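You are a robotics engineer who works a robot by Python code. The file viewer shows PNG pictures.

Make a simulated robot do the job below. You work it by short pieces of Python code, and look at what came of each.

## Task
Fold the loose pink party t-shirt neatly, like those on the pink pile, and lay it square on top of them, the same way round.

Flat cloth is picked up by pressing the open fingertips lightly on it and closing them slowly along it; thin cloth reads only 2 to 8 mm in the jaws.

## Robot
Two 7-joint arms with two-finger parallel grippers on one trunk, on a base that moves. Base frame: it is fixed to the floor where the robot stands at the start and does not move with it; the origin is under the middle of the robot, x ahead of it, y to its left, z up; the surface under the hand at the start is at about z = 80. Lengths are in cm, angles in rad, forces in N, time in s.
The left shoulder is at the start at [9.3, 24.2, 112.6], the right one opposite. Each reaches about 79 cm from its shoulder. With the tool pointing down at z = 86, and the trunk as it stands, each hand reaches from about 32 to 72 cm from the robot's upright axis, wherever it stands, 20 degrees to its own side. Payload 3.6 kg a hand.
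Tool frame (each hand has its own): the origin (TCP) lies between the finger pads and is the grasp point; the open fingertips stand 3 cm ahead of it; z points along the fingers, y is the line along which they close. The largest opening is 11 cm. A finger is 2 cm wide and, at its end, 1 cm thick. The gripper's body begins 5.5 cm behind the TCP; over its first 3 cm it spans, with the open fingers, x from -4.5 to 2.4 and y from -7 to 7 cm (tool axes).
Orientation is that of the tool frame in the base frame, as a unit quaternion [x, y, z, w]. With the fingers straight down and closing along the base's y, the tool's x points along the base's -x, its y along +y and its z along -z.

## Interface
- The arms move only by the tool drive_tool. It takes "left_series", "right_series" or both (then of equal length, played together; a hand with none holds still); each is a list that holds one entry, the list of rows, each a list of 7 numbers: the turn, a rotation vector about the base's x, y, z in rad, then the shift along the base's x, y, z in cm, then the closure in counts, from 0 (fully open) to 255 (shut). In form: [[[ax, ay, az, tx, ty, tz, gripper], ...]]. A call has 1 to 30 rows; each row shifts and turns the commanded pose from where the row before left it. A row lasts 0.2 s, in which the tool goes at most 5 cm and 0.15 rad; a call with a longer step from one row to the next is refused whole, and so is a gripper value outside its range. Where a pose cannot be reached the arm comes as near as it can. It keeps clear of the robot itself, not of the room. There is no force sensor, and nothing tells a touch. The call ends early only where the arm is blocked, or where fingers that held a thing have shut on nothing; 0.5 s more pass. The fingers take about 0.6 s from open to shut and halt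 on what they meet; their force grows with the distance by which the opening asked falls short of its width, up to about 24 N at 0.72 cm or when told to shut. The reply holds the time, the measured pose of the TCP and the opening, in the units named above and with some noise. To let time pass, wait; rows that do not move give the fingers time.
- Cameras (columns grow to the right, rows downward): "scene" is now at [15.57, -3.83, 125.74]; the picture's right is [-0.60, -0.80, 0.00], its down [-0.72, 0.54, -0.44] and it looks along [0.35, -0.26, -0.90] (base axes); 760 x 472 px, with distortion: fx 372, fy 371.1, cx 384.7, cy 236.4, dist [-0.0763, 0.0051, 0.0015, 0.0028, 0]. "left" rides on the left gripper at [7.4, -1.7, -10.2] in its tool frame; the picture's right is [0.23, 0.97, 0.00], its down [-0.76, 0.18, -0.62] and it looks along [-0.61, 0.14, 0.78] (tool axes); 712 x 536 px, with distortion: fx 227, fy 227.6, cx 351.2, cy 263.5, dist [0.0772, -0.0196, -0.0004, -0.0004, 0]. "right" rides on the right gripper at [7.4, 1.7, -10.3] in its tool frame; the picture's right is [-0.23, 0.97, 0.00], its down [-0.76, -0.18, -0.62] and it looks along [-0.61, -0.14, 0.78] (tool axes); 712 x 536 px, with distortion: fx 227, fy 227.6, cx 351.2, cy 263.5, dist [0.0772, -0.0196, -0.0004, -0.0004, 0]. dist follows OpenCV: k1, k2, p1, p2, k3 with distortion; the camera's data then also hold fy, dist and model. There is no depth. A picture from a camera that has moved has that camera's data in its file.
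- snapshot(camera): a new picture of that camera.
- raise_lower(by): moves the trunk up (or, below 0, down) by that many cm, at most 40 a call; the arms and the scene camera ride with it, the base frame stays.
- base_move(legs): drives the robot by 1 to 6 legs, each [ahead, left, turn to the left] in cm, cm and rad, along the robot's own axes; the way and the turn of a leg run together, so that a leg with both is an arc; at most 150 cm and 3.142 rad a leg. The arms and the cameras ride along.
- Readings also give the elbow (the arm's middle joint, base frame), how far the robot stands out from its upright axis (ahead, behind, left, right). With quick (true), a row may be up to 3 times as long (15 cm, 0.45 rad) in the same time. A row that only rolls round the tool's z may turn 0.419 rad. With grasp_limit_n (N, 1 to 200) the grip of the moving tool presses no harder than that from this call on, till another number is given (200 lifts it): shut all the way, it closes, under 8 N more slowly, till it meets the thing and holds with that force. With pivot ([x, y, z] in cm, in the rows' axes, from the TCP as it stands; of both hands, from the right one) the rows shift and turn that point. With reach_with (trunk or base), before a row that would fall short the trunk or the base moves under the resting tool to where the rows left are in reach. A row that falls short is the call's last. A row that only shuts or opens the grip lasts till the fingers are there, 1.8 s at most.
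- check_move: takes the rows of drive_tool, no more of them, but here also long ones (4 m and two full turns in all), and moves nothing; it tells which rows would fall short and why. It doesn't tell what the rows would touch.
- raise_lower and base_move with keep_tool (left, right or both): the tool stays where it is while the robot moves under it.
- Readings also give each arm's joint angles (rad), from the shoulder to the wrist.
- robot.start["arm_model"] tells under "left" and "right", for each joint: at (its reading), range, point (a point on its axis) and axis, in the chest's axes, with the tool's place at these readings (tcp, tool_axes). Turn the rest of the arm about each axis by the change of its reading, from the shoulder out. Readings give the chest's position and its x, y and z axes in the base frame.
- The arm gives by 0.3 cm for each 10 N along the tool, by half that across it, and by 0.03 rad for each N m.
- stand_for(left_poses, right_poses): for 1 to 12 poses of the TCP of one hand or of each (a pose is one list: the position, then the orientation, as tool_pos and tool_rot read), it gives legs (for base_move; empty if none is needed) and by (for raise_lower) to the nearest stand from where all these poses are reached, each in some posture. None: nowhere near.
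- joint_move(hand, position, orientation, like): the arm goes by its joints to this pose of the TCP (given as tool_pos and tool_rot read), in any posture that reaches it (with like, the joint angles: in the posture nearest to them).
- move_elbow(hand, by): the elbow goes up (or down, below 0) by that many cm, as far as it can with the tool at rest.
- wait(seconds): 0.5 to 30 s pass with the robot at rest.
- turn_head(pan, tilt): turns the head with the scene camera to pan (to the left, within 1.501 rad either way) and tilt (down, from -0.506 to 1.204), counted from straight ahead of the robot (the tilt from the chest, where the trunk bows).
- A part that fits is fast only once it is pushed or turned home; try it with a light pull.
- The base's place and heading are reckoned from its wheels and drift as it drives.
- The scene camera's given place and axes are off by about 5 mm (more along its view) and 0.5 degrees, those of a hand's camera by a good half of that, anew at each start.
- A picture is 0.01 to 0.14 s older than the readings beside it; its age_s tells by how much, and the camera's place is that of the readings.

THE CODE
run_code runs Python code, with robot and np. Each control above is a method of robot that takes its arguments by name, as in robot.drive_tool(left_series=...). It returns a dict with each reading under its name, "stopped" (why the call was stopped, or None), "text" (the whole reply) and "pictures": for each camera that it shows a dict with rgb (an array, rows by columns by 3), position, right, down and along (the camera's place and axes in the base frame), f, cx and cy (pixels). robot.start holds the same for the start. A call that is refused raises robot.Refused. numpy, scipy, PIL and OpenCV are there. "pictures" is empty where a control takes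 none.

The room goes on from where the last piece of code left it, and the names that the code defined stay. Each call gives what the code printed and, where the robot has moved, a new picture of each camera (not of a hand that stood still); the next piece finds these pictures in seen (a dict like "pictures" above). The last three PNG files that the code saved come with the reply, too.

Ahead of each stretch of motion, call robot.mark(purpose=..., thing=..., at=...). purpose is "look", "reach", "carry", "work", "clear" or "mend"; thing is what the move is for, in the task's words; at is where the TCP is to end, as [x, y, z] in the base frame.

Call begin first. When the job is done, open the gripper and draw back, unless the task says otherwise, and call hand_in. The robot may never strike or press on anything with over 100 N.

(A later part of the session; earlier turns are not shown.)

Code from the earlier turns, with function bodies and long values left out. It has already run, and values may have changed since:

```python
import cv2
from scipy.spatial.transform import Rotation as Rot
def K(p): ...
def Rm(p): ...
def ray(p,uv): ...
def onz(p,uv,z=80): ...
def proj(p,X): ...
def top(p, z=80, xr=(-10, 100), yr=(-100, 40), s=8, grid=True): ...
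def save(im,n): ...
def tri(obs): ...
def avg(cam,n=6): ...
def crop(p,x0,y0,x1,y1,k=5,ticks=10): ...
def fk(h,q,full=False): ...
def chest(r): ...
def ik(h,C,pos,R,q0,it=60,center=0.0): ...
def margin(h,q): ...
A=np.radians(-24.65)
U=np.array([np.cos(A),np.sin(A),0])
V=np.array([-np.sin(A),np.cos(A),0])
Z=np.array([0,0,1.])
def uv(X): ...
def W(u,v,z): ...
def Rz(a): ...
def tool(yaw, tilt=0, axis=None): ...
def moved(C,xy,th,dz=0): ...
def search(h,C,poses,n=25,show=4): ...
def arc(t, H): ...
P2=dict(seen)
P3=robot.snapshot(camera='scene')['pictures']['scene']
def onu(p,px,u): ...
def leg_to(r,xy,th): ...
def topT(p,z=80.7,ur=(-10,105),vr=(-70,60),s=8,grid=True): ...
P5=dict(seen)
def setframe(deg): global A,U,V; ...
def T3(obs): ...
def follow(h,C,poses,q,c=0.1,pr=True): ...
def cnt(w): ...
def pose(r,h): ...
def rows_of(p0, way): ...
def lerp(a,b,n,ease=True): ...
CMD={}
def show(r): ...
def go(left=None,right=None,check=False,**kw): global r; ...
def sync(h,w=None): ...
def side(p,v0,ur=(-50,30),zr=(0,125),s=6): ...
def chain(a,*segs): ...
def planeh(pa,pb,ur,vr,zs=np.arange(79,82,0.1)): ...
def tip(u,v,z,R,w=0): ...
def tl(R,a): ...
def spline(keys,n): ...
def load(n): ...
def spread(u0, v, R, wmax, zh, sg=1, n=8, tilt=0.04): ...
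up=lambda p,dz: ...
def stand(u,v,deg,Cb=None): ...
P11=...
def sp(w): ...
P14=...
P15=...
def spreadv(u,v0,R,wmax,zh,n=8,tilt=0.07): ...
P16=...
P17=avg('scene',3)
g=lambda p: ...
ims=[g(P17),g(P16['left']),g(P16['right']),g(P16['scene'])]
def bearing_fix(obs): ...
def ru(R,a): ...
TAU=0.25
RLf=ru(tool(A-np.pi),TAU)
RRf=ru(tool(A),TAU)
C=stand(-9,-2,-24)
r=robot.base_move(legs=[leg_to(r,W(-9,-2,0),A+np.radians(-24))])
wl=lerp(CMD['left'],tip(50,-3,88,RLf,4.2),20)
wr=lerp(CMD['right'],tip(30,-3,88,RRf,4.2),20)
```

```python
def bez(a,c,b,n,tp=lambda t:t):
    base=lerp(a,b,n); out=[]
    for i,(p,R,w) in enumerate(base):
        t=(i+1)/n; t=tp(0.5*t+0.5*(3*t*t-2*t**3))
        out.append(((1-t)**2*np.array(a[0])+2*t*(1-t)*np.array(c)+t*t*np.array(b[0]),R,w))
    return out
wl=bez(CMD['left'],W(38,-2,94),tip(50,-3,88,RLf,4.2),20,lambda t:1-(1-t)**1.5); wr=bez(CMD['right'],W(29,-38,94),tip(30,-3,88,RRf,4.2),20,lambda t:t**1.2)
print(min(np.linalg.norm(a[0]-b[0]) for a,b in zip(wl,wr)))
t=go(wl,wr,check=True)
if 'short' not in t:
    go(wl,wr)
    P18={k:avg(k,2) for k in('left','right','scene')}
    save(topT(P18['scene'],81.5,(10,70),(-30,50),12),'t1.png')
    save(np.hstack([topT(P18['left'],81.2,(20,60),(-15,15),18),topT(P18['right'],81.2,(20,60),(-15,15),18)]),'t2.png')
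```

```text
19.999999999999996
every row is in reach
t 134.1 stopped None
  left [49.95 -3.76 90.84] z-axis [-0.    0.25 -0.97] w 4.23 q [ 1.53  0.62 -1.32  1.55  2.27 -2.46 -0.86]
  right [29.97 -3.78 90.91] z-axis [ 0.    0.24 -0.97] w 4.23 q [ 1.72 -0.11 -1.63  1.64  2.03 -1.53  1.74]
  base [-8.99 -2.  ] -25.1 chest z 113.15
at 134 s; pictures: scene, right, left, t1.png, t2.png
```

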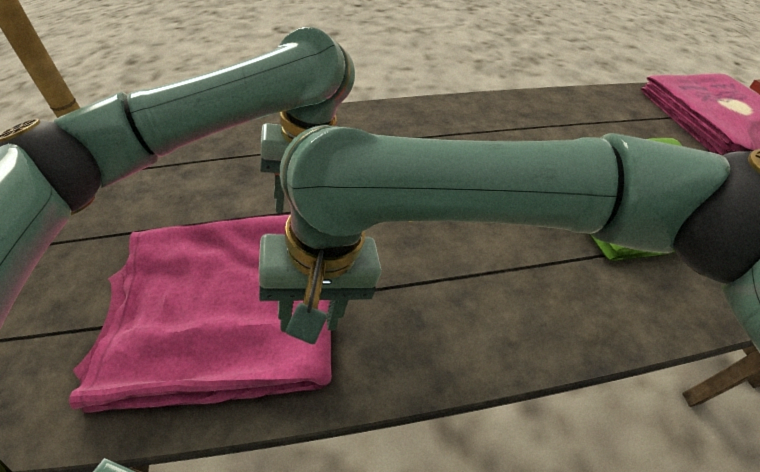

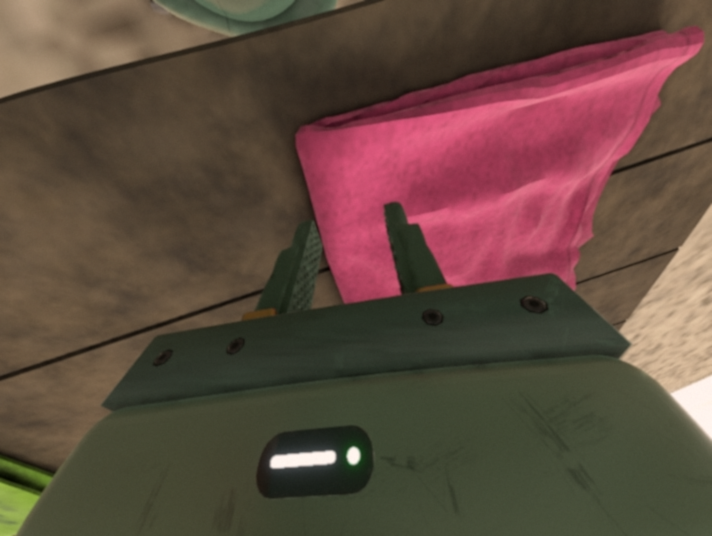

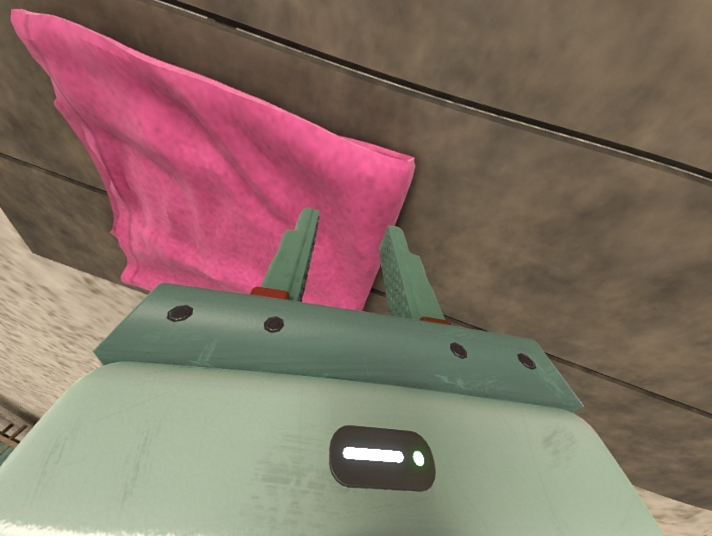

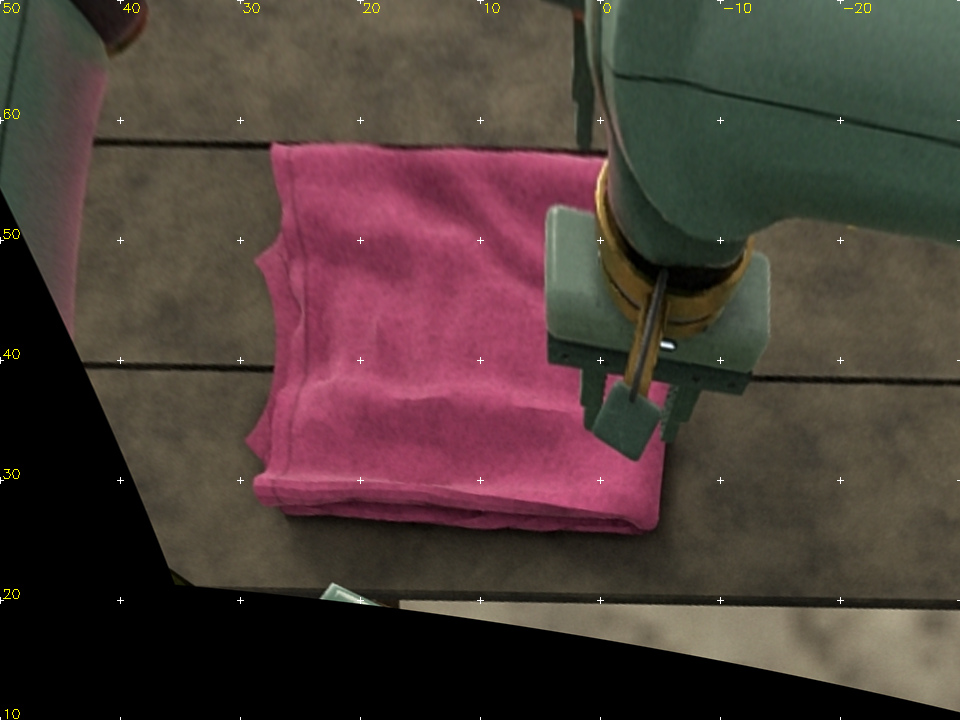

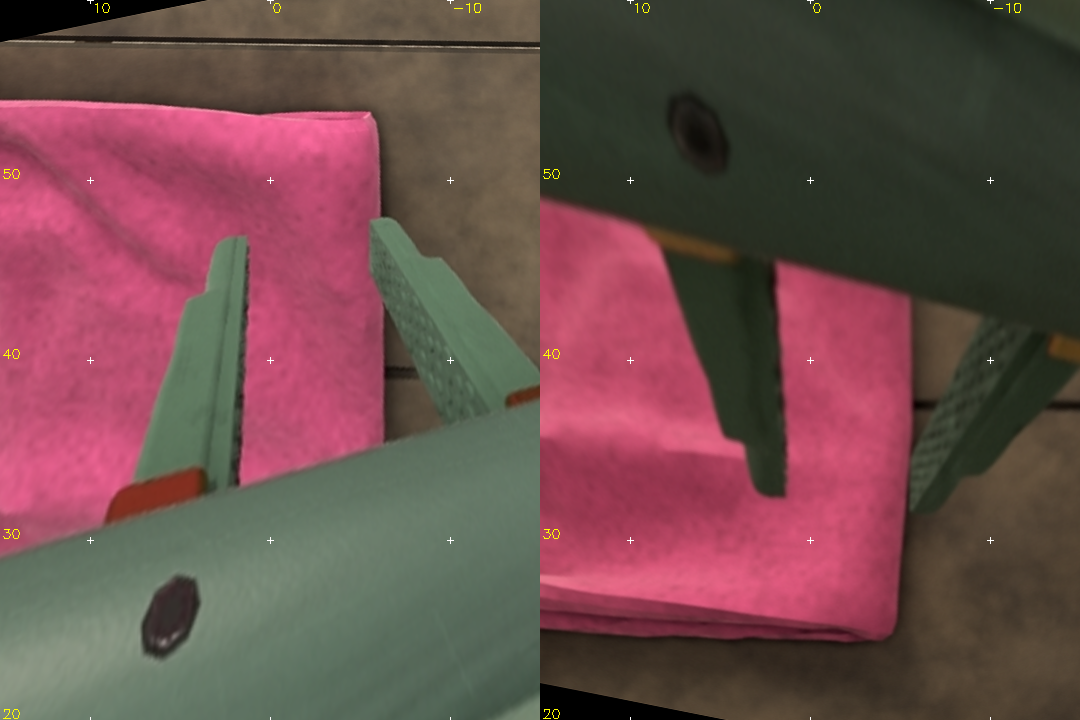

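```python
def nose(u,ve,zt,R,w,dz=0):
    wg=max(w,1.2); Iv=ve+3.55; zI=max(zt+0.1+wg*np.sin(TAU),zt+0.95)+dz
    return tip(u,Iv-wg/2*np.cos(TAU),zI-wg/2*np.sin(TAU),R,w)
aL=(49.4,-6.1,79.95,RLf); aR=(29.2,-5.2,79.9,RRf)
wl=chain(CMD['left'],(nose(*aL,4.2,2.5),3),(nose(*aL,4.2),4)); wr=chain(CMD['right'],(nose(*aR,4.2,2.5),3),(nose(*aR,4.2),4))
t=go(wl,wr,check=True)
if 'short' not in t:
    go(wl,wr)
    print(np.array(r['left_tool_pos'])-CMD['left'][0],np.array(r['right_tool_pos'])-CMD['right'][0])
    P19={k:avg(k,2) for k in('left','right')}
    save(np.hstack([crop(P19['left'],260,130,450,320,3),crop(P19['right'],260,130,450,320,3)]),'c1.png')
```

```text
every row is in reach
t 135.9 stopped None
  left [49.35 -5.35 83.7 ] z-axis [-0.    0.24 -0.97] w 4.23 q [ 1.35  0.55 -1.26  1.48  2.02 -2.35 -0.96]
  right [29.19 -4.44 83.53] z-axis [ 0.    0.24 -0.97] w 4.23 q [ 1.56 -0.08 -1.71  1.63  1.83 -1.45  1.71]
  base [-8.99 -2.  ] -25.1 chest z 113.03
[-0.06 -0.    0.22] [-0.02 -0.01  0.1 ]
at 136 s; pictures: scene, right, left, c1.png
```

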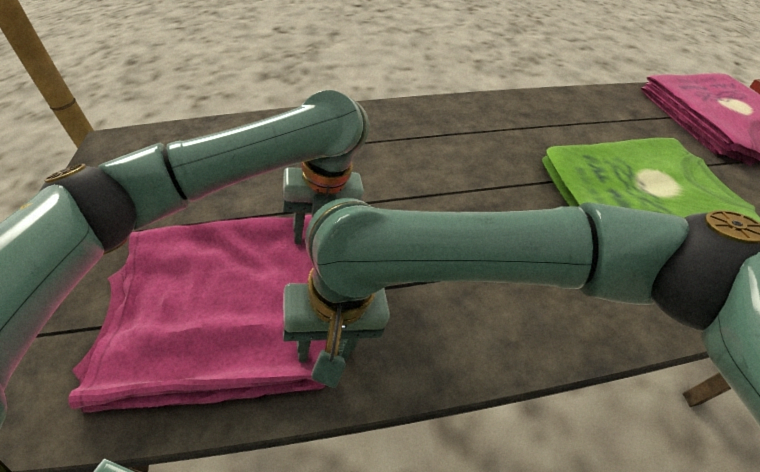

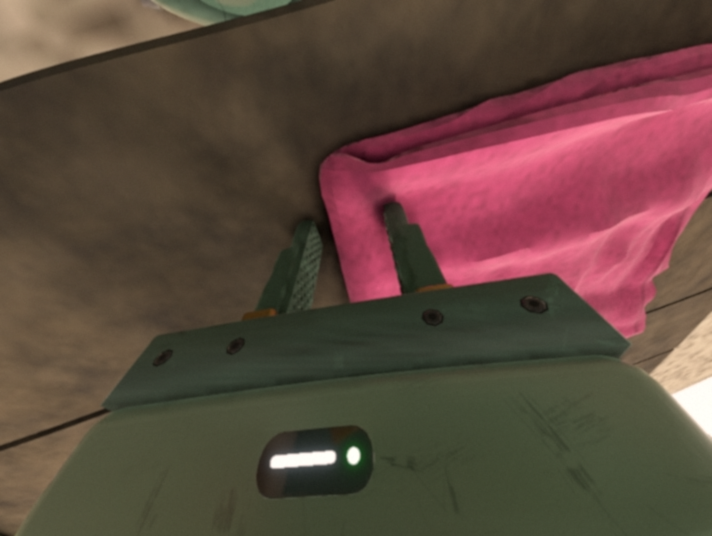

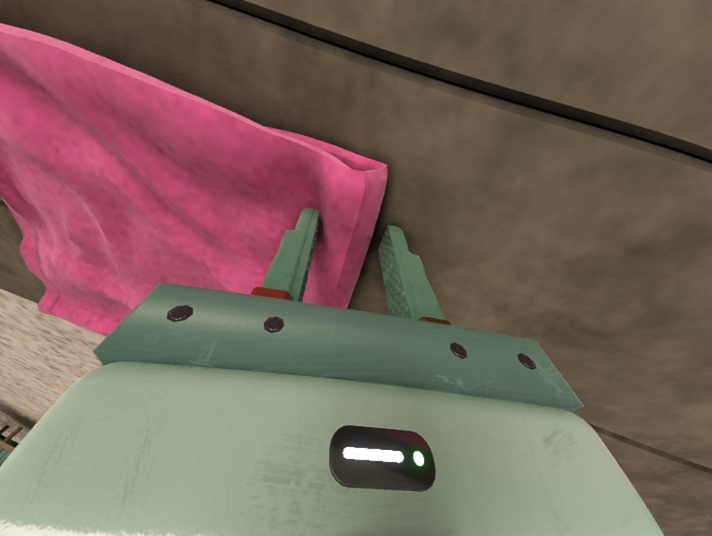

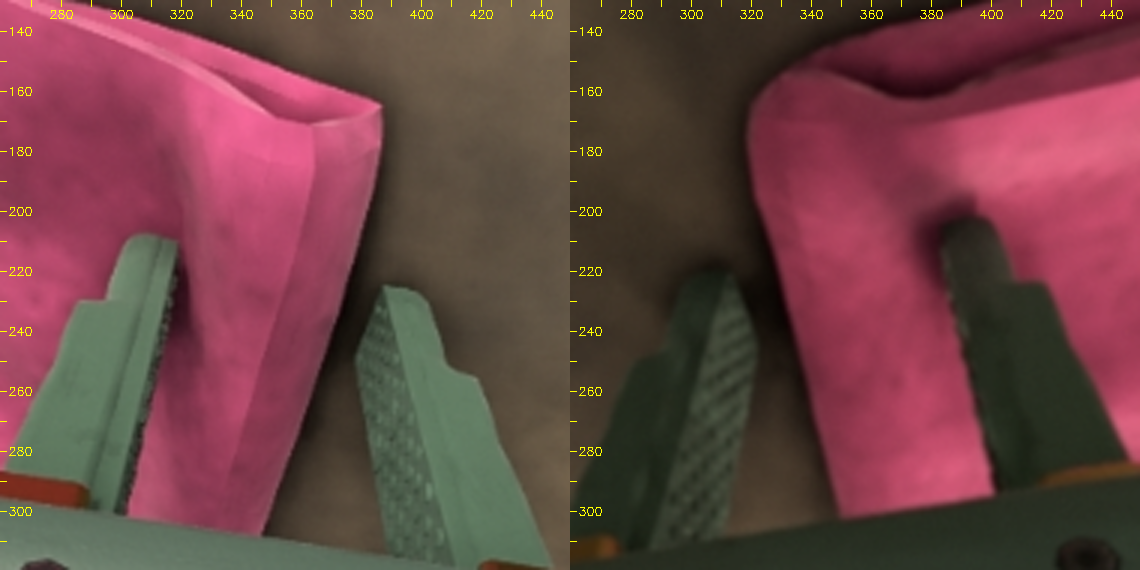

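```python
def nose(u,ve,zt,R,w,dz=0):
    wg=max(w,1.2); Iv=ve+3.55; zI=max(zt+0.1+wg*np.sin(TAU),zt+0.8)+dz
    return tip(u,Iv-wg/2*np.cos(TAU),zI-wg/2*np.sin(TAU),R,w)
robot.mark(purpose="work",thing="folded pink t-shirt, pinch the fold edge",at=nose(*aL,0)[0].tolist())
ws=[3.7,3.2,2.7,2.2,1.7,1.2,0,0]
wl=[nose(*aL,w,0.05*(i>5)*(i-5)) for i,w in enumerate(ws)]; wr=[nose(*aR,w,0.05*(i>5)*(i-5)) for i,w in enumerate(ws)]
go(wl,wr)
P19={k:avg(k,2) for k in('left','right')}
save(np.hstack([crop(P19['left'],260,130,450,320,3),crop(P19['right'],260,130,450,320,3)]),'c1.png')
```

```text
t 138.1 stopped None
  left [49.3  -3.93 83.74] z-axis [-0.    0.25 -0.97] w 0.8 q [ 1.35  0.59 -1.26  1.52  2.02 -2.35 -0.96]
  right [29.14 -2.98 83.9 ] z-axis [ 0.    0.24 -0.97] w 0.88 q [ 1.57 -0.13 -1.71  1.61  1.84 -1.45  1.72]
  base [-8.99 -2.  ] -25.1 chest z 113.02
at 138 s; pictures: scene, right, left, c1.png
```

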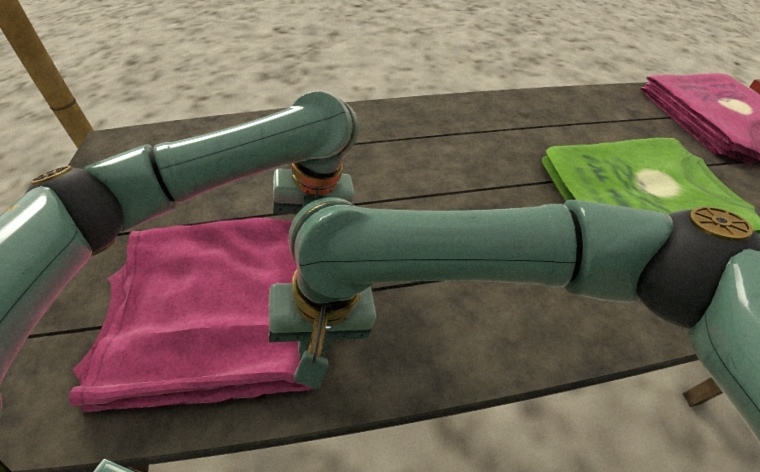

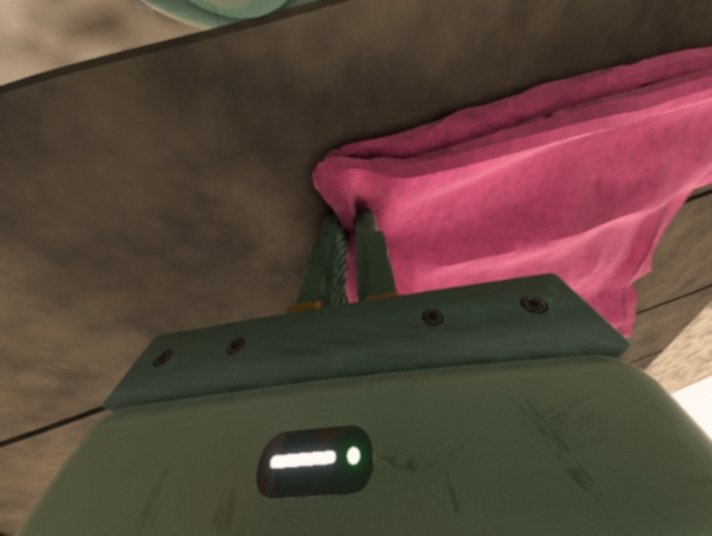

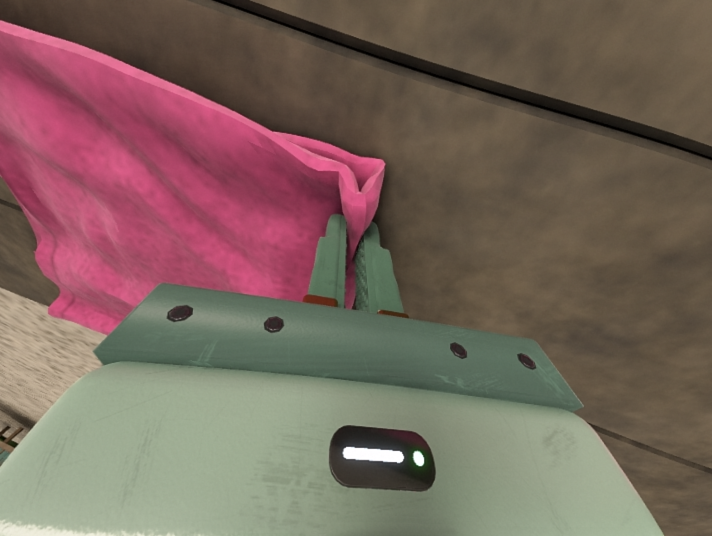

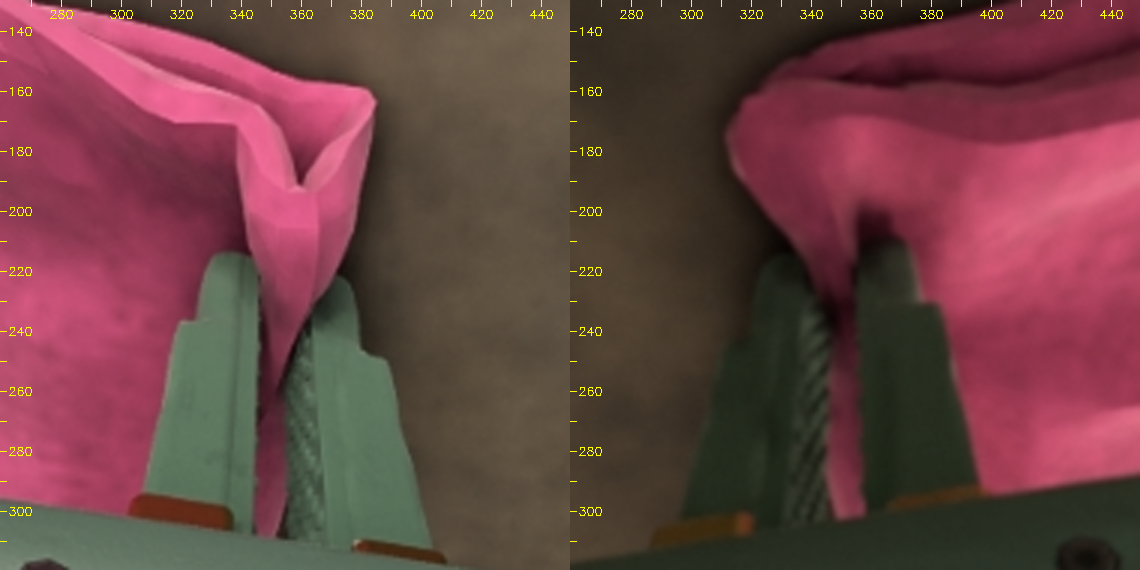

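```python
sync('left',0);sync('right',0)
def tipof(p): return p[0]+3*p[1][:,2]
TL,TR=tipof(CMD['left']),tipof(CMD['right']); c0=(TL+TR)/2; lv=(TL-TR); half=np.linalg.norm(lv[:2])/2; l0=np.r_[lv[:2],0]/np.linalg.norm(lv[:2])
R0L,R0R=CMD['left'][1],CMD['right'][1]
hd=r['robot x, y, heading'][2]; B=np.r_[r['robot x, y, heading'][:2],0]
fw=np.array([np.cos(hd),np.sin(hd),0]); lf=np.array([-np.sin(hd),np.cos(hd),0])
dyaw=np.arctan2(np.cross(l0,lf)[2],l0@lf); print(half,np.degrees(dyaw))
def pair(c,yaw,pitch,w=0):
    # pitch: fingers forward from straight down; yaw: turn of the pair since the pinch
    Ry=Rz(yaw); Rp=Rot.from_rotvec(-l0*(pitch+TAU)).as_matrix(); out=[]
    for sg,R0 in((1,R0L),(-1,R0R)):
        R=Ry@Rp@R0; T=np.array(c)+sg*half*(Ry@l0); out.append((T-3*R[:,2],R,w))
    return out
ss=lambda x:(lambda t:3*t*t-2*t**3)(np.clip(x,0,1))
c1=B+57*fw+120*Z
wl=[];wr=[]
for i in range(1,31):
    t=i/30
    c=c0+(c1-c0)*ss((t-0.1)/0.9); c[2]=c0[2]+(120-c0[2])*(0.75*ss(t/0.85)+0.25*(1-(1-t)**2))
    a,b=pair(c,dyaw*ss((t-0.25)/0.75),-TAU+(1.2+TAU)*(0.35*t+0.65*ss((t-0.2)/0.8))); wl.append(a);wr.append(b)
print(np.r_[uv(wl[-1][1][:,2])[0],wl[-1][1][2,2]])
C=chest(r)
qa=follow('left',C,[p[:2] for p in wl[2::3]],r['left_joint angles']);print()
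qb=follow('right',C,[p[:2] for p in wr[2::3]],r['right_joint angles'])
t=go(wl,wr,check=True)
```

```text
10.084769354642491 67.5411270887555
[ 0.84 -0.41 -0.36]
   [ 1.6   0.66 -1.54  1.58  2.1  -2.08 -1.07] e0.00 0.00 m0.76 [ 40.6   19.9  108.12]
   [ 1.76  0.68 -1.63  1.61  2.21 -2.03 -1.09] e0.00 0.00 m0.65 [ 40.87  20.29 112.12]
   [ 1.87  0.67 -1.6   1.58  2.33 -2.04 -1.09] e0.00 0.00 m0.53 [ 40.8   20.16 115.14]
   [ 1.96  0.69 -1.53  1.56  2.4  -2.   -1.03] e0.00 0.00 m0.46 [ 40.39  20.93 117.51]
   [ 2.    0.74 -1.41  1.59  2.37 -1.91 -0.88] e0.00 0.00 m0.49 [ 39.91  22.39 118.62]
   [ 2.02  0.78 -1.3   1.72  2.21 -1.78 -0.63] e0.00 0.00 m0.65 [ 39.42  23.83 119.26]
   [ 2.07  0.78 -1.27  1.88  1.96 -1.69 -0.28] e0.00 0.00 m0.63 [ 39.02  24.18 120.48]
   [ 2.13  0.73 -1.32  2.02  1.72 -1.74  0.12] e0.00 0.00 m0.49 [ 38.92  22.59 122.2 ]
   [ 2.19  0.64 -1.42  2.11  1.57 -1.88  0.47] e0.00 0.00 m0.41 [ 38.83  20.06 123.81]
   [ 2.2   0.59 -1.48  2.14  1.49 -1.96  0.62] e0.00 0.00 m0.37 [ 38.81  18.68 124.32]

   [ 1.57 -0.15 -1.62  1.61  1.91 -1.63  1.81] e0.00 0.00 m0.25 [ 19.38 -33.77 106.44]
   [ 1.7  -0.17 -1.58  1.62  2.06 -1.72  1.87] e0.00 0.00 m0.24 [ 19.95 -33.64 110.38]
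   [ 1.9  -0.16 -1.57  1.6   2.28 -1.81  1.87] e0.00 0.00 m0.24 [ 19.78 -33.74 116.46]
   [ 2.12 -0.14 -1.58  1.56  2.53 -1.98  1.77] e0.00 0.00 m0.26 [ 18.25 -33.71 122.95]
   [ 2.34 -0.09 -1.65  1.55  2.69 -2.12  1.56] e0.00 0.00 m0.18 [ 15.24 -33.87 129.08]
   [ 2.51  0.   -1.71  1.62  2.63 -2.16  1.29] e0.00 0.00 m0.24 [ 11.62 -35.44 133.25]
   [ 2.54  0.16 -1.69  1.77  2.37 -2.15  1.05] e0.00 0.00 m0.42 [  8.82 -39.62 134.14]
   [ 2.45  0.35 -1.62  1.94  2.02 -2.12  0.83] e0.00 0.00 m0.52 [  7.25 -45.29 131.54]
   [ 2.29  0.5  -1.52  2.07  1.69 -2.04  0.64] e0.00 0.00 m0.44 [  6.39 -49.86 127.06]
   [ 2.22  0.56 -1.5   2.13  1.5  -1.98  0.56] e0.00 0.00 m0.38 [  5.84 -51.57 124.84]
every row is in reach
at 138 s; pictures: scene
```

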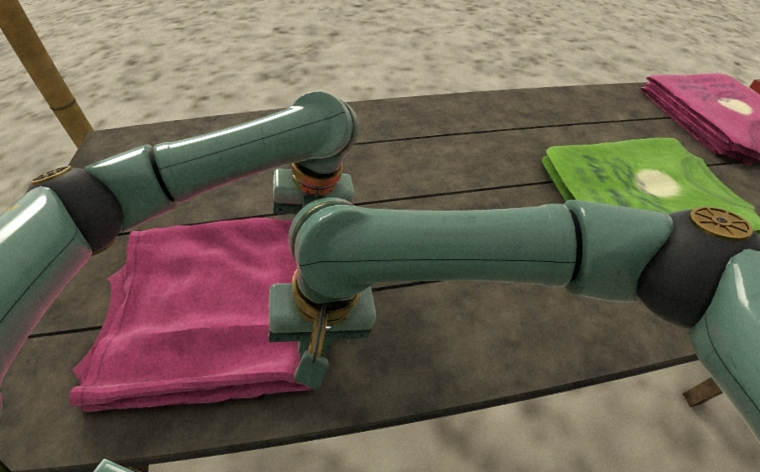

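```python
robot.mark(purpose="carry",thing="folded pink t-shirt, to the pink pile",at=W(90,-109,88).tolist())
go(wl,wr)
P20={k:avg(k,2) for k in('left','right','scene')}
```

```text
t 144.6 stopped None
  left [ 44.44 -15.91 120.99] z-axis [ 0.84 -0.41 -0.36] w 0.77 q [ 1.98  0.55 -1.23  2.15  1.5  -2.19  0.61]
  right [ 35.88 -34.13 120.74] z-axis [ 0.84 -0.4  -0.36] w 0.63 q [ 1.91  0.5  -1.17  2.13  1.52 -2.31  0.55]
  base [-8.99 -2.  ] -25.1 chest z 113.03
at 145 s; pictures: scene, right, left
```

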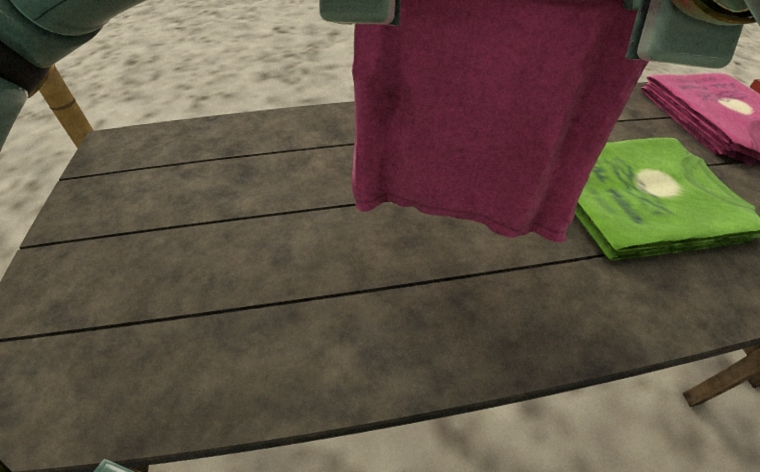

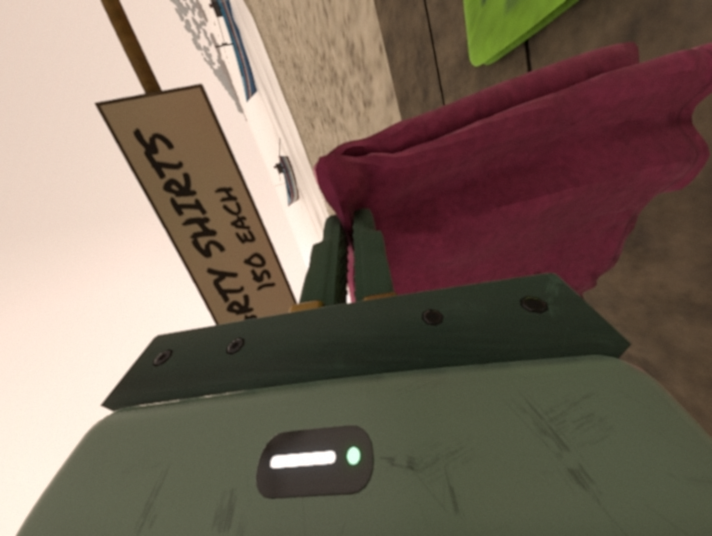

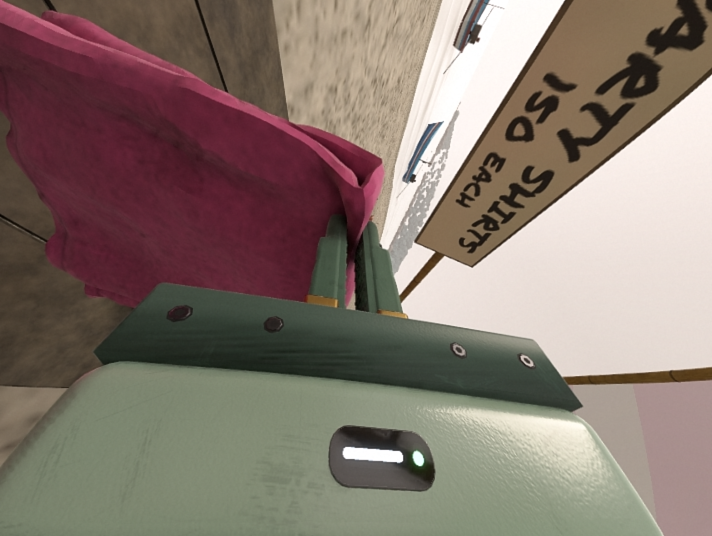

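```python
r2=robot.wait(seconds=3); print(r2['left_grip_width'],r2['right_grip_width'])
P21={k:avg(k,2) for k in('left','right')}
save(np.vstack([np.hstack([crop(P['left'],280,130,430,300,3),crop(P['right'],280,130,430,300,3)]) for P in(P20,P21)]),'c1.png')
pl,pr=P20['left'],P20['right']
print('sign bottom left',T3([(pl,(415,240)),(P3,(413,239))]),'top left',T3([(pl,(471,267)),(P3,(413,135))]))
print('sign bottom right',T3([(pr,(202,85)),(P2['scene'],(284,30))]))
print('right corners on u=104',onu(pr,[(202,85),(97,104),(146,92),(161,90),(105,0)],104))
for px in [(640,420),(700,400),(700,530),(620,500),(590,385)]:
    d=ray(pl,[px])[0]; print(px,np.r_[uv(d)[0],d[2]])
print(np.r_[uv(pl['position'])[0],pl['position'][2]])
print('hem corners',T3([(P20['scene'],(566,241)),(pr,(711,47))]))
```

```text
0.77 0.63
sign bottom left (array([ 36.29,   1.65, 131.52]), [array([-1415., -1240.]), array([ 32.7, 153.5])]) top left (array([ 36.15,  -0.07, 134.48]), [array([-1471., -1267.]), array([ 63.8, 214.7])])
sign bottom right (array([109.06, -82.45, 131.19]), [array([4.6, 3. ]), array([ 2.5, -3.1])])
right corners on u=104 [[ 104.    -80.61  131.52]
 [ 104.    -80.73  156.73]
 [ 104.    -81.33  145.16]
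 [ 104.    -81.17  141.63]
 [ 104.   -101.51  144.53]]
(640, 420) [ 0.28 -0.63  0.72]
(700, 400) [ 0.35 -0.54  0.76]
(700, 530) [ 0.1  -0.59  0.8 ]
(620, 500) [ 0.1  -0.68  0.72]
(590, 385) [ 0.33 -0.68  0.66]
[ 38.41  -4.88 122.7 ]
hem corners (array([ 36.29, -38.98,  89.34]), [array([-0.9, -1.1]), array([ 3.1, -2.2])])
at 149 s; pictures: scene, c1.png
```

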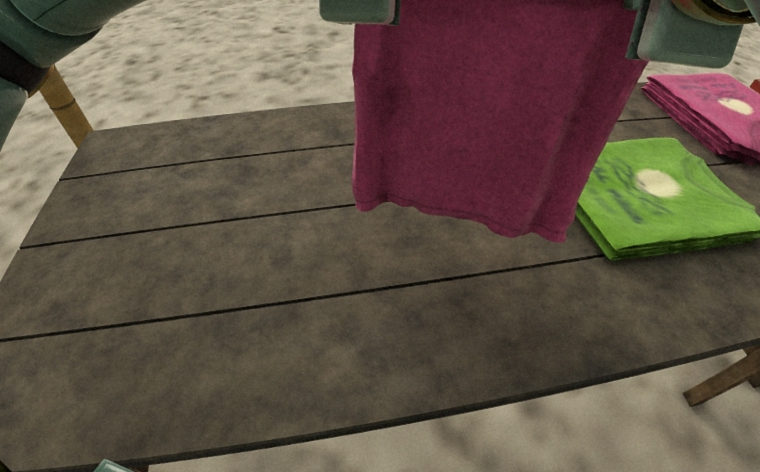

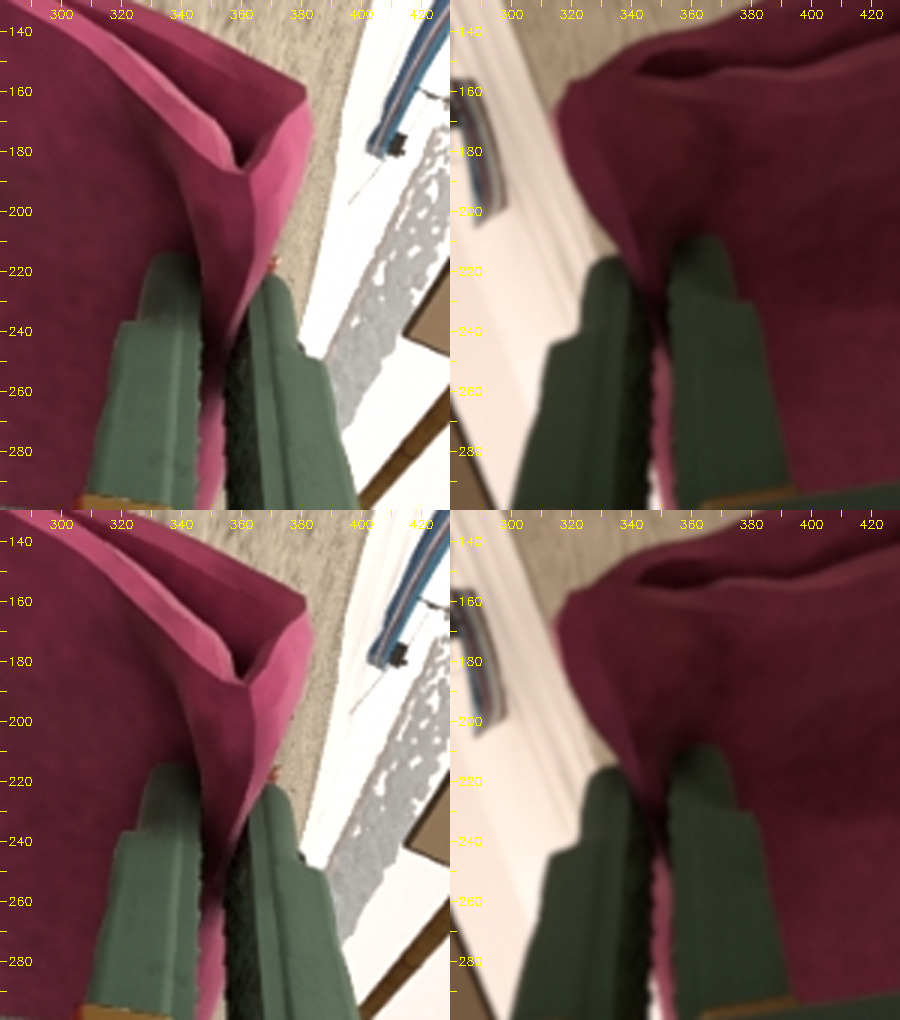

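```python
def rel(X): 
    x,y,h=r['robot x, y, heading']; return Rz(-h)@(np.array(X)-[x,y,0])
print('elbows',rel(r['left_elbow']),rel(r['right_elbow']),'stands out',r['stands out'])
def legs_for(r,wps):
    st={'robot x, y, heading':list(r['robot x, y, heading'])}; out=[]
    for u,v,d in wps:
        xy=W(u,v,0); th=A+np.radians(d); out.append(leg_to(st,xy,th)); st={'robot x, y, heading':[xy[0],xy[1],th]}
    return out
def trace(r,legs,n=30):
    x,y,h=r['robot x, y, heading']; p=np.array([x,y,0.]); out=[]
    for a,l,t in legs:
        for i in range(n):
            p=p+Rz(h+t/n/2)@np.array([a,l,0])/n; h+=t/n; out.append((*uv(p)[0],h-A))
    return np.array(out)
upper=np.array([(62,s_*16) for s_ in(-1,0,1)]+[(47,s_*23) for s_ in(-1,1)]+[(30,s_*46) for s_ in(-1,1)]+[(18,s_*46) for s_ in(-1,1)]+[(0,s_*33) for s_ in(-1,1)]+[(-32,s_*27) for s_ in(-1,0,1)]+[(39,s_*35) for s_ in(-1,1)],float)
def clear(tr):
    obs={'near pole':[(29.5,59)],'far pole':[(103.6,60)],'parasol':[(93,200)],'sign':[(104,v) for v in range(-81,6,4)]}
    for k,o in obs.items():
        m=1e9
        for u,v,h in tr:
            P=upper@Rz(h)[:2,:2].T+[u,v]; m=min(m,np.linalg.norm(P[:,None]-np.array(o)[None],axis=2).min()-4)
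        print(k,round(m,1),end='; ')
    print()
wps=[(-46,55,0),(-28,124,0),(108,124,0),(172,60,-90),(172,-60,-90),(172,-109,-180)]
lg=legs_for(r,wps); print(np.round(lg,2)); clear(trace(r,lg))
```

```text
elbows [ 36.89  37.97 119.29] [ 37.68 -37.02 117.71] stands out [57.0, 30.0, 45.0, 44.0]
[[-48.91  47.97   0.44]
 [ 18.    69.     0.  ]
 [136.     0.     0.  ]
 [100.53   0.    -1.57]
 [120.    -0.     0.  ]
 [ 38.48  38.48  -1.57]]
near pole 0.6; far pole 14.0; parasol 26.0; sign 9.4;
at 149 s; pictures: none, as the robot has not moved
```

```python
upper=np.array([(60,s_*16) for s_ in(-1,0,1)]+[(49,s_*24) for s_ in(-1,1)]+[(44,s_*40) for s_ in(-1,1)]+[(37,s_*46) for s_ in(-1,1)]+[(20,s_*40) for s_ in(-1,1)]+[(0,s_*33) for s_ in(-1,1)]+[(-32,s_*27) for s_ in(-1,0,1)],float)
wps=[(-46,45,-12),(-44,100,0),(15,126,0),(108,126,0),(172,62,-90),(172,-40,-90)]
lg=legs_for(r,wps); print(np.round(lg,2)); tr=trace(r,lg); clear(tr)
for k in range(6): clear(tr[k*30:(k+1)*30])
```

```text
[[-50.16  32.85   0.23]
 [ -3.77  55.01   0.21]
 [ 59.    26.     0.  ]
 [ 93.    -0.     0.  ]
 [100.53   0.    -1.57]
 [102.    -0.     0.  ]]
near pole 3.5; far pole 16.0; parasol 24.0; sign 18.0; 
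near pole 3.5; far pole 65.7; parasol 146.2; sign 48.9; 
near pole 8.5; far pole 82.4; parasol 106.7; sign 91.5; 
near pole 6.2; far pole 47.6; parasol 44.1; sign 88.9; 
near pole 24.3; far pole 16.0; parasol 24.0; sign 73.0; 
near pole 59.9; far pole 29.5; parasol 38.4; sign 27.1; 
near pole 99.5; far pole 31.4; parasol 117.1; sign 18.0;
at 149 s; pictures: none, as the robot has not moved
```

```python
wps=[(-52,36,-16),(-48,104,0),(12,131,0),(108,129,0),(173,64,-90),(173,-40,-90)]
lg=legs_for(r,wps); tr=trace(r,lg); clear(tr)
m=min(np.linalg.norm(upper@Rz(h)[:2,:2].T+[u,v]-np.array([29.5,59]),axis=1).min()-4 for u,v,h in tr)
if m>=10:
    robot.mark(purpose="carry",thing="folded pink t-shirt, round the table to the pink pile",at=W(112,-109,121).tolist())
    r=robot.turn_head(pan=-0.75,tilt=0.6)
    r=robot.base_move(legs=lg); show(r); print(r['text'][:300])
```

```text
near pole 9.8; far pole 19.9; parasol 19.9; sign 19.0;
at 149 s; pictures: none, as the robot has not moved
```

```python
robot.mark(purpose="carry",thing="folded pink t-shirt, round the table to the pink pile",at=W(112,-109,121).tolist())
r=robot.turn_head(pan=-0.75,tilt=0.6)
r=robot.base_move(legs=lg); show(r); print(r['text'][:300])
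```

```text
t 206.7 stopped None
  left [ 170.48 -102.16  120.99] z-axis [-0.09 -0.93 -0.36] w 0.77 q [ 1.98  0.55 -1.23  2.15  1.5  -2.19  0.61]
  right [ 150.42 -100.37  120.79] z-axis [-0.09 -0.93 -0.36] w 0.63 q [ 1.91  0.5  -1.17  2.13  1.52 -2.31  0.55]
  base [165.13 -47.38] -95.4 chest z 113.03
time_s: 206.7
left_tool_pos: [110.47, -165.22, 120.99]
left_tool_rot: [0.801, -0.198, -0.167, 0.54]
left_grip_width: 0.77
left_joint angles: [1.979, 0.552, -1.232, 2.149, 1.504, -2.187, 0.609]
left_elbow: [143.31, -164.3, 119.29]
right_tool_pos: [93.1, -155.03, 120.79]
right_tool_rot: [0.201, 0.8, -
at 207 s; pictures: scene, right, left
```

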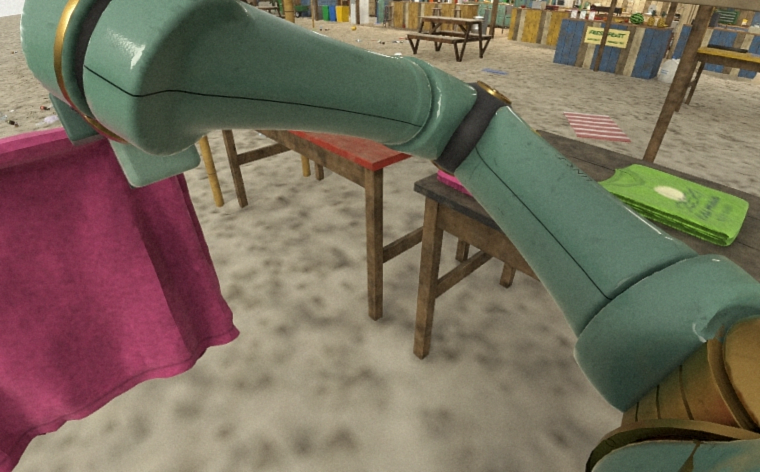

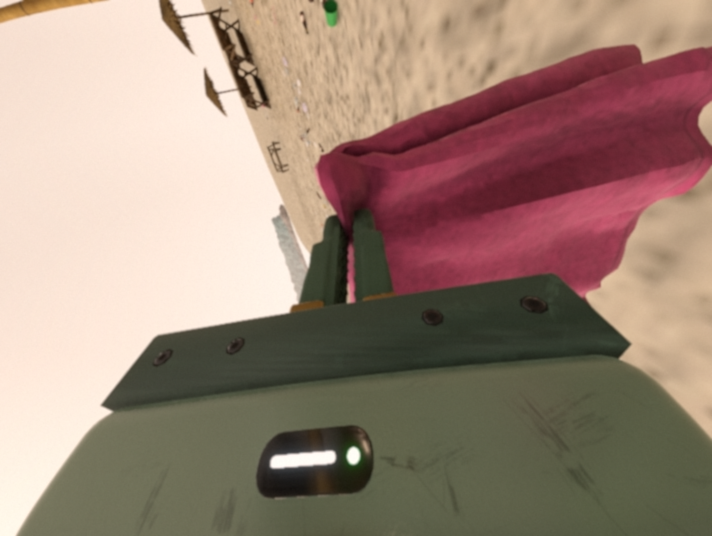

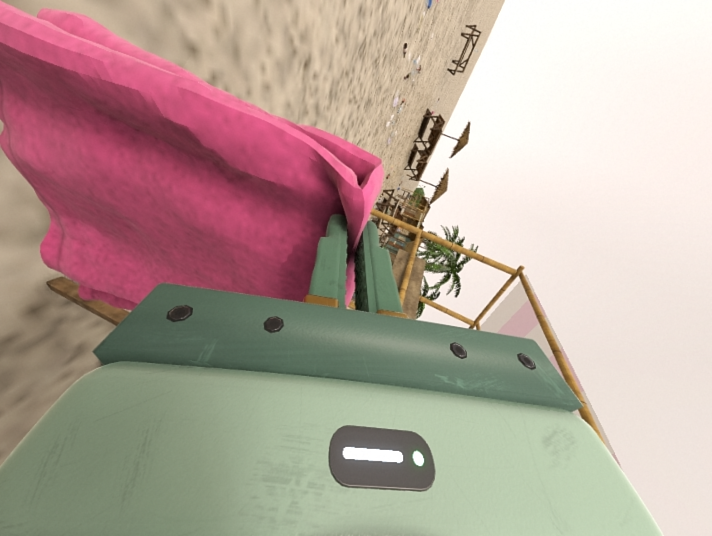

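```python
P22=avg('scene',3)
save(topT(P22,80,(0,170),(-260,-30),4.5),'t1.png')
print('corner',uv(onz(P22,[(415,182),(437,196),(470,210)],80)),'red',uv(onz(P22,[(374,164),(291,132)],80)))
print('near edge',uv(onz(P22,[(540,131),(650,162),(755,195)],80)))
print('green',uv(onz(P22,[(728,240),(749,203),(636,164),(600,184)],82.6)))
print('feet',uv(onz(P22,[(421,357),(375,318),(243,206),(220,205)],0)))
```

```text
corner [[  75.04 -125.15]
 [  77.97 -115.  ]
 [  78.55 -103.92]] red [[  73.38 -143.72]
 [  71.76 -192.21]]
near edge [[   1.1  -116.35]
 [   4.78  -73.64]
 [   8.4   -41.86]]
green [[ 52.61 -48.59]
 [ 24.24 -44.52]
 [ 18.39 -76.46]
 [ 43.42 -81.26]]
feet [[  72.83 -118.93]
 [  69.46 -148.5 ]
 [  54.48 -291.4 ]
 [  64.95 -305.65]]
at 208 s; pictures: t1.png
```

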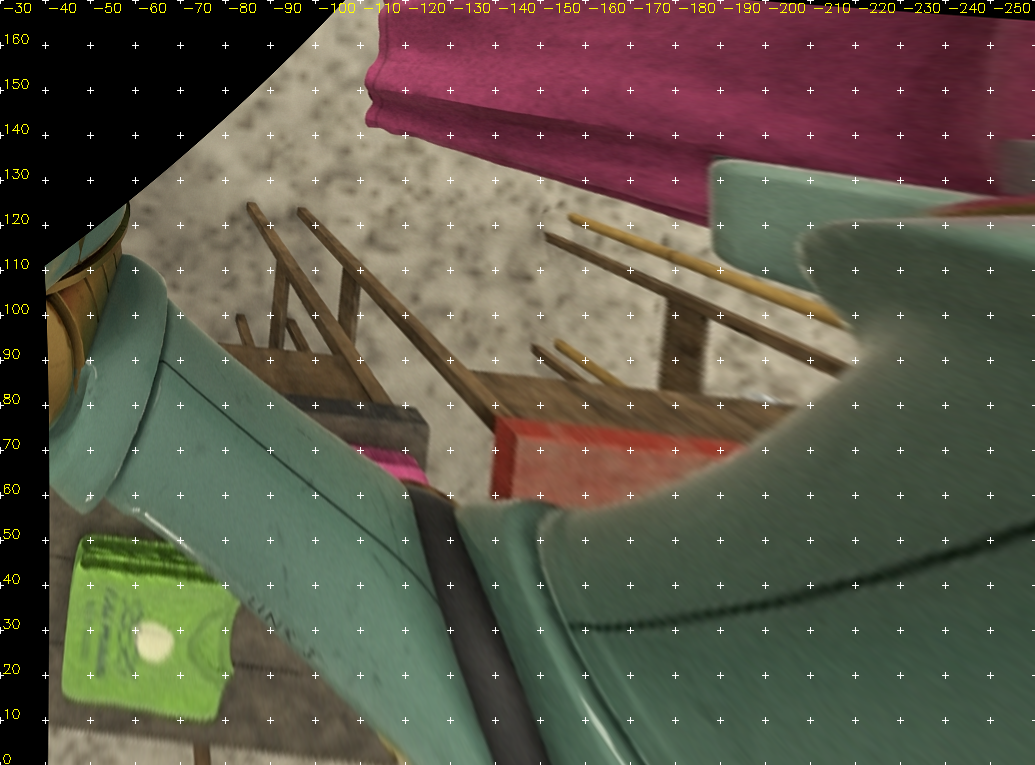

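```python
O=np.zeros(3)
def W(u,v,z): return O+u*U+v*V+z*Z
def uv(X): X=np.atleast_2d(X)-O; return np.c_[X@U,X@V]
def uvd(X): X=np.atleast_2d(X); return np.c_[X@U,X@V]
def topT(p,z=80.7,ur=(-10,105),vr=(-70,60),s=8,grid=True):
    q=dict(p); Rt=np.array([U,V,Z])
    for k in('right','down','along'): q[k]=Rt@np.array(p[k])
    q['position']=Rt@(np.array(p['position'])-O)
    return top(q,z,ur,vr,s,grid)
def onu(p,px,u):
    d=ray(p,px);o=np.array(p['position']); t=(u-(o-O)@U)/(d@U); X=o+d*t[:,None]; return np.c_[uv(X),X[:,2]]
def show(r):
    print('t',r['time_s'],'stopped',r['stopped'])
    for h in('left','right'):
        P,R=pose(r,h); T=P+3*R[:,2]; E=np.array(r[h+'_elbow'])
        print(' ',h,'tip',np.r_[uv(T)[0],T[2]],'z-axis',np.r_[uvd(R[:,2])[0],R[2,2]],'w',r[h+'_grip_width'],'elbow',np.r_[uv(E)[0],E[2]].round(0),'q',np.array(r[h+'_joint angles']))
    print('  base',uv([r['robot x, y, heading'][:2]+[0]])[0],round((np.degrees(r['robot x, y, heading'][2]-A)+360)%360,1),'chest z',r['chest position'][2])
def refit(Xw,tab):
    global O
    Xw=np.array(Xw)[:,:2];tab=np.array(tab,float); a=Xw-Xw.mean(0);b=tab-tab.mean(0)
    th=np.arctan2((b[:,0]*a[:,1]-b[:,1]*a[:,0]).sum(),(a*b).sum()); setframe(np.degrees(th))
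    O=np.r_[Xw.mean(0),0]-tab.mean(0)[0]*U-tab.mean(0)[1]*V
    print('angle',np.degrees(th),'res',(uv(np.c_[Xw,np.zeros(len(Xw))])-tab).round(1).tolist())
Xw=np.r_[onz(P22,[(415,182)],80),onz(P22,[(728,240),(749,203),(636,164)],82.6),onz(P22,[(421,357)],0)]
refit(Xw,[(96.3,-125.3),(66.7,-51.3),(39,-50),(38.6,-82.1),(92.5,-118.5)])
print('near edge',uv(onz(P22,[(540,131),(650,162),(755,195)],80)))
show(r)
```

```text
angle -30.370928090791026 res [[0.4, -0.1], [0.9, 0.2], [-0.0, 0.5], [-2.6, 0.2], [1.4, -0.9]]
near edge [[  22.26 -123.12]
 [  22.14  -80.27]
 [  22.95  -48.28]]
t 206.7 stopped None
  left tip [189.69 -96.82 119.91] z-axis [-0.01 -0.93 -0.36] w 0.77 elbow [218. -77. 119.] q [ 1.98  0.55 -1.23  2.15  1.5  -2.19  0.61]
  right tip [169.55 -96.81 119.71] z-axis [-0.01 -0.93 -0.36] w 0.63 elbow [143. -78. 118.] q [ 1.91  0.5  -1.17  2.13  1.52 -2.31  0.55]
  base [179.54 -39.93] 269.7 chest z 113.03
at 208 s; pictures: none, as the robot has not moved
```

```python
lg=legs_for(r,[(168,-110,180-360)]); print(lg); tr=trace(r,lg); clear(tr); print(tr[-1])
robot.mark(purpose="carry",thing="folded pink t-shirt, to the pink pile",at=W(113,-110,121).tolist())
r=robot.base_move(legs=lg); show(r)
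r=robot.turn_head(pan=0,tilt=0.7)
P23={k:avg(k,2) for k in('left','right','scene')}
save(topT(P23['scene'],80,(0,130),(-190,-30),6),'t1.png')
```

```text
[[63.93648776774488, 46.10169674611, -1.5656653456605318]]
near pole 139.3; far pole 82.3; parasol 213.9; sign 9.6; 
[ 168.   -110.01   -3.14]
t 217.1 stopped None
  left tip [ 111.48 -117.26  119.88] z-axis [-0.93  0.06 -0.36] w 0.73 elbow [ 130. -146.  119.] q [ 1.98  0.55 -1.23  2.15  1.5  -2.19  0.61]
  right tip [112.53 -97.13 119.69] z-axis [-0.93  0.06 -0.36] w 0.63 elbow [133. -71. 118.] q [ 1.91  0.5  -1.17  2.13  1.52 -2.31  0.55]
  base [ 169.08 -109.71] 176.8 chest z 113.04
at 219 s; pictures: scene, right, left, t1.png
```

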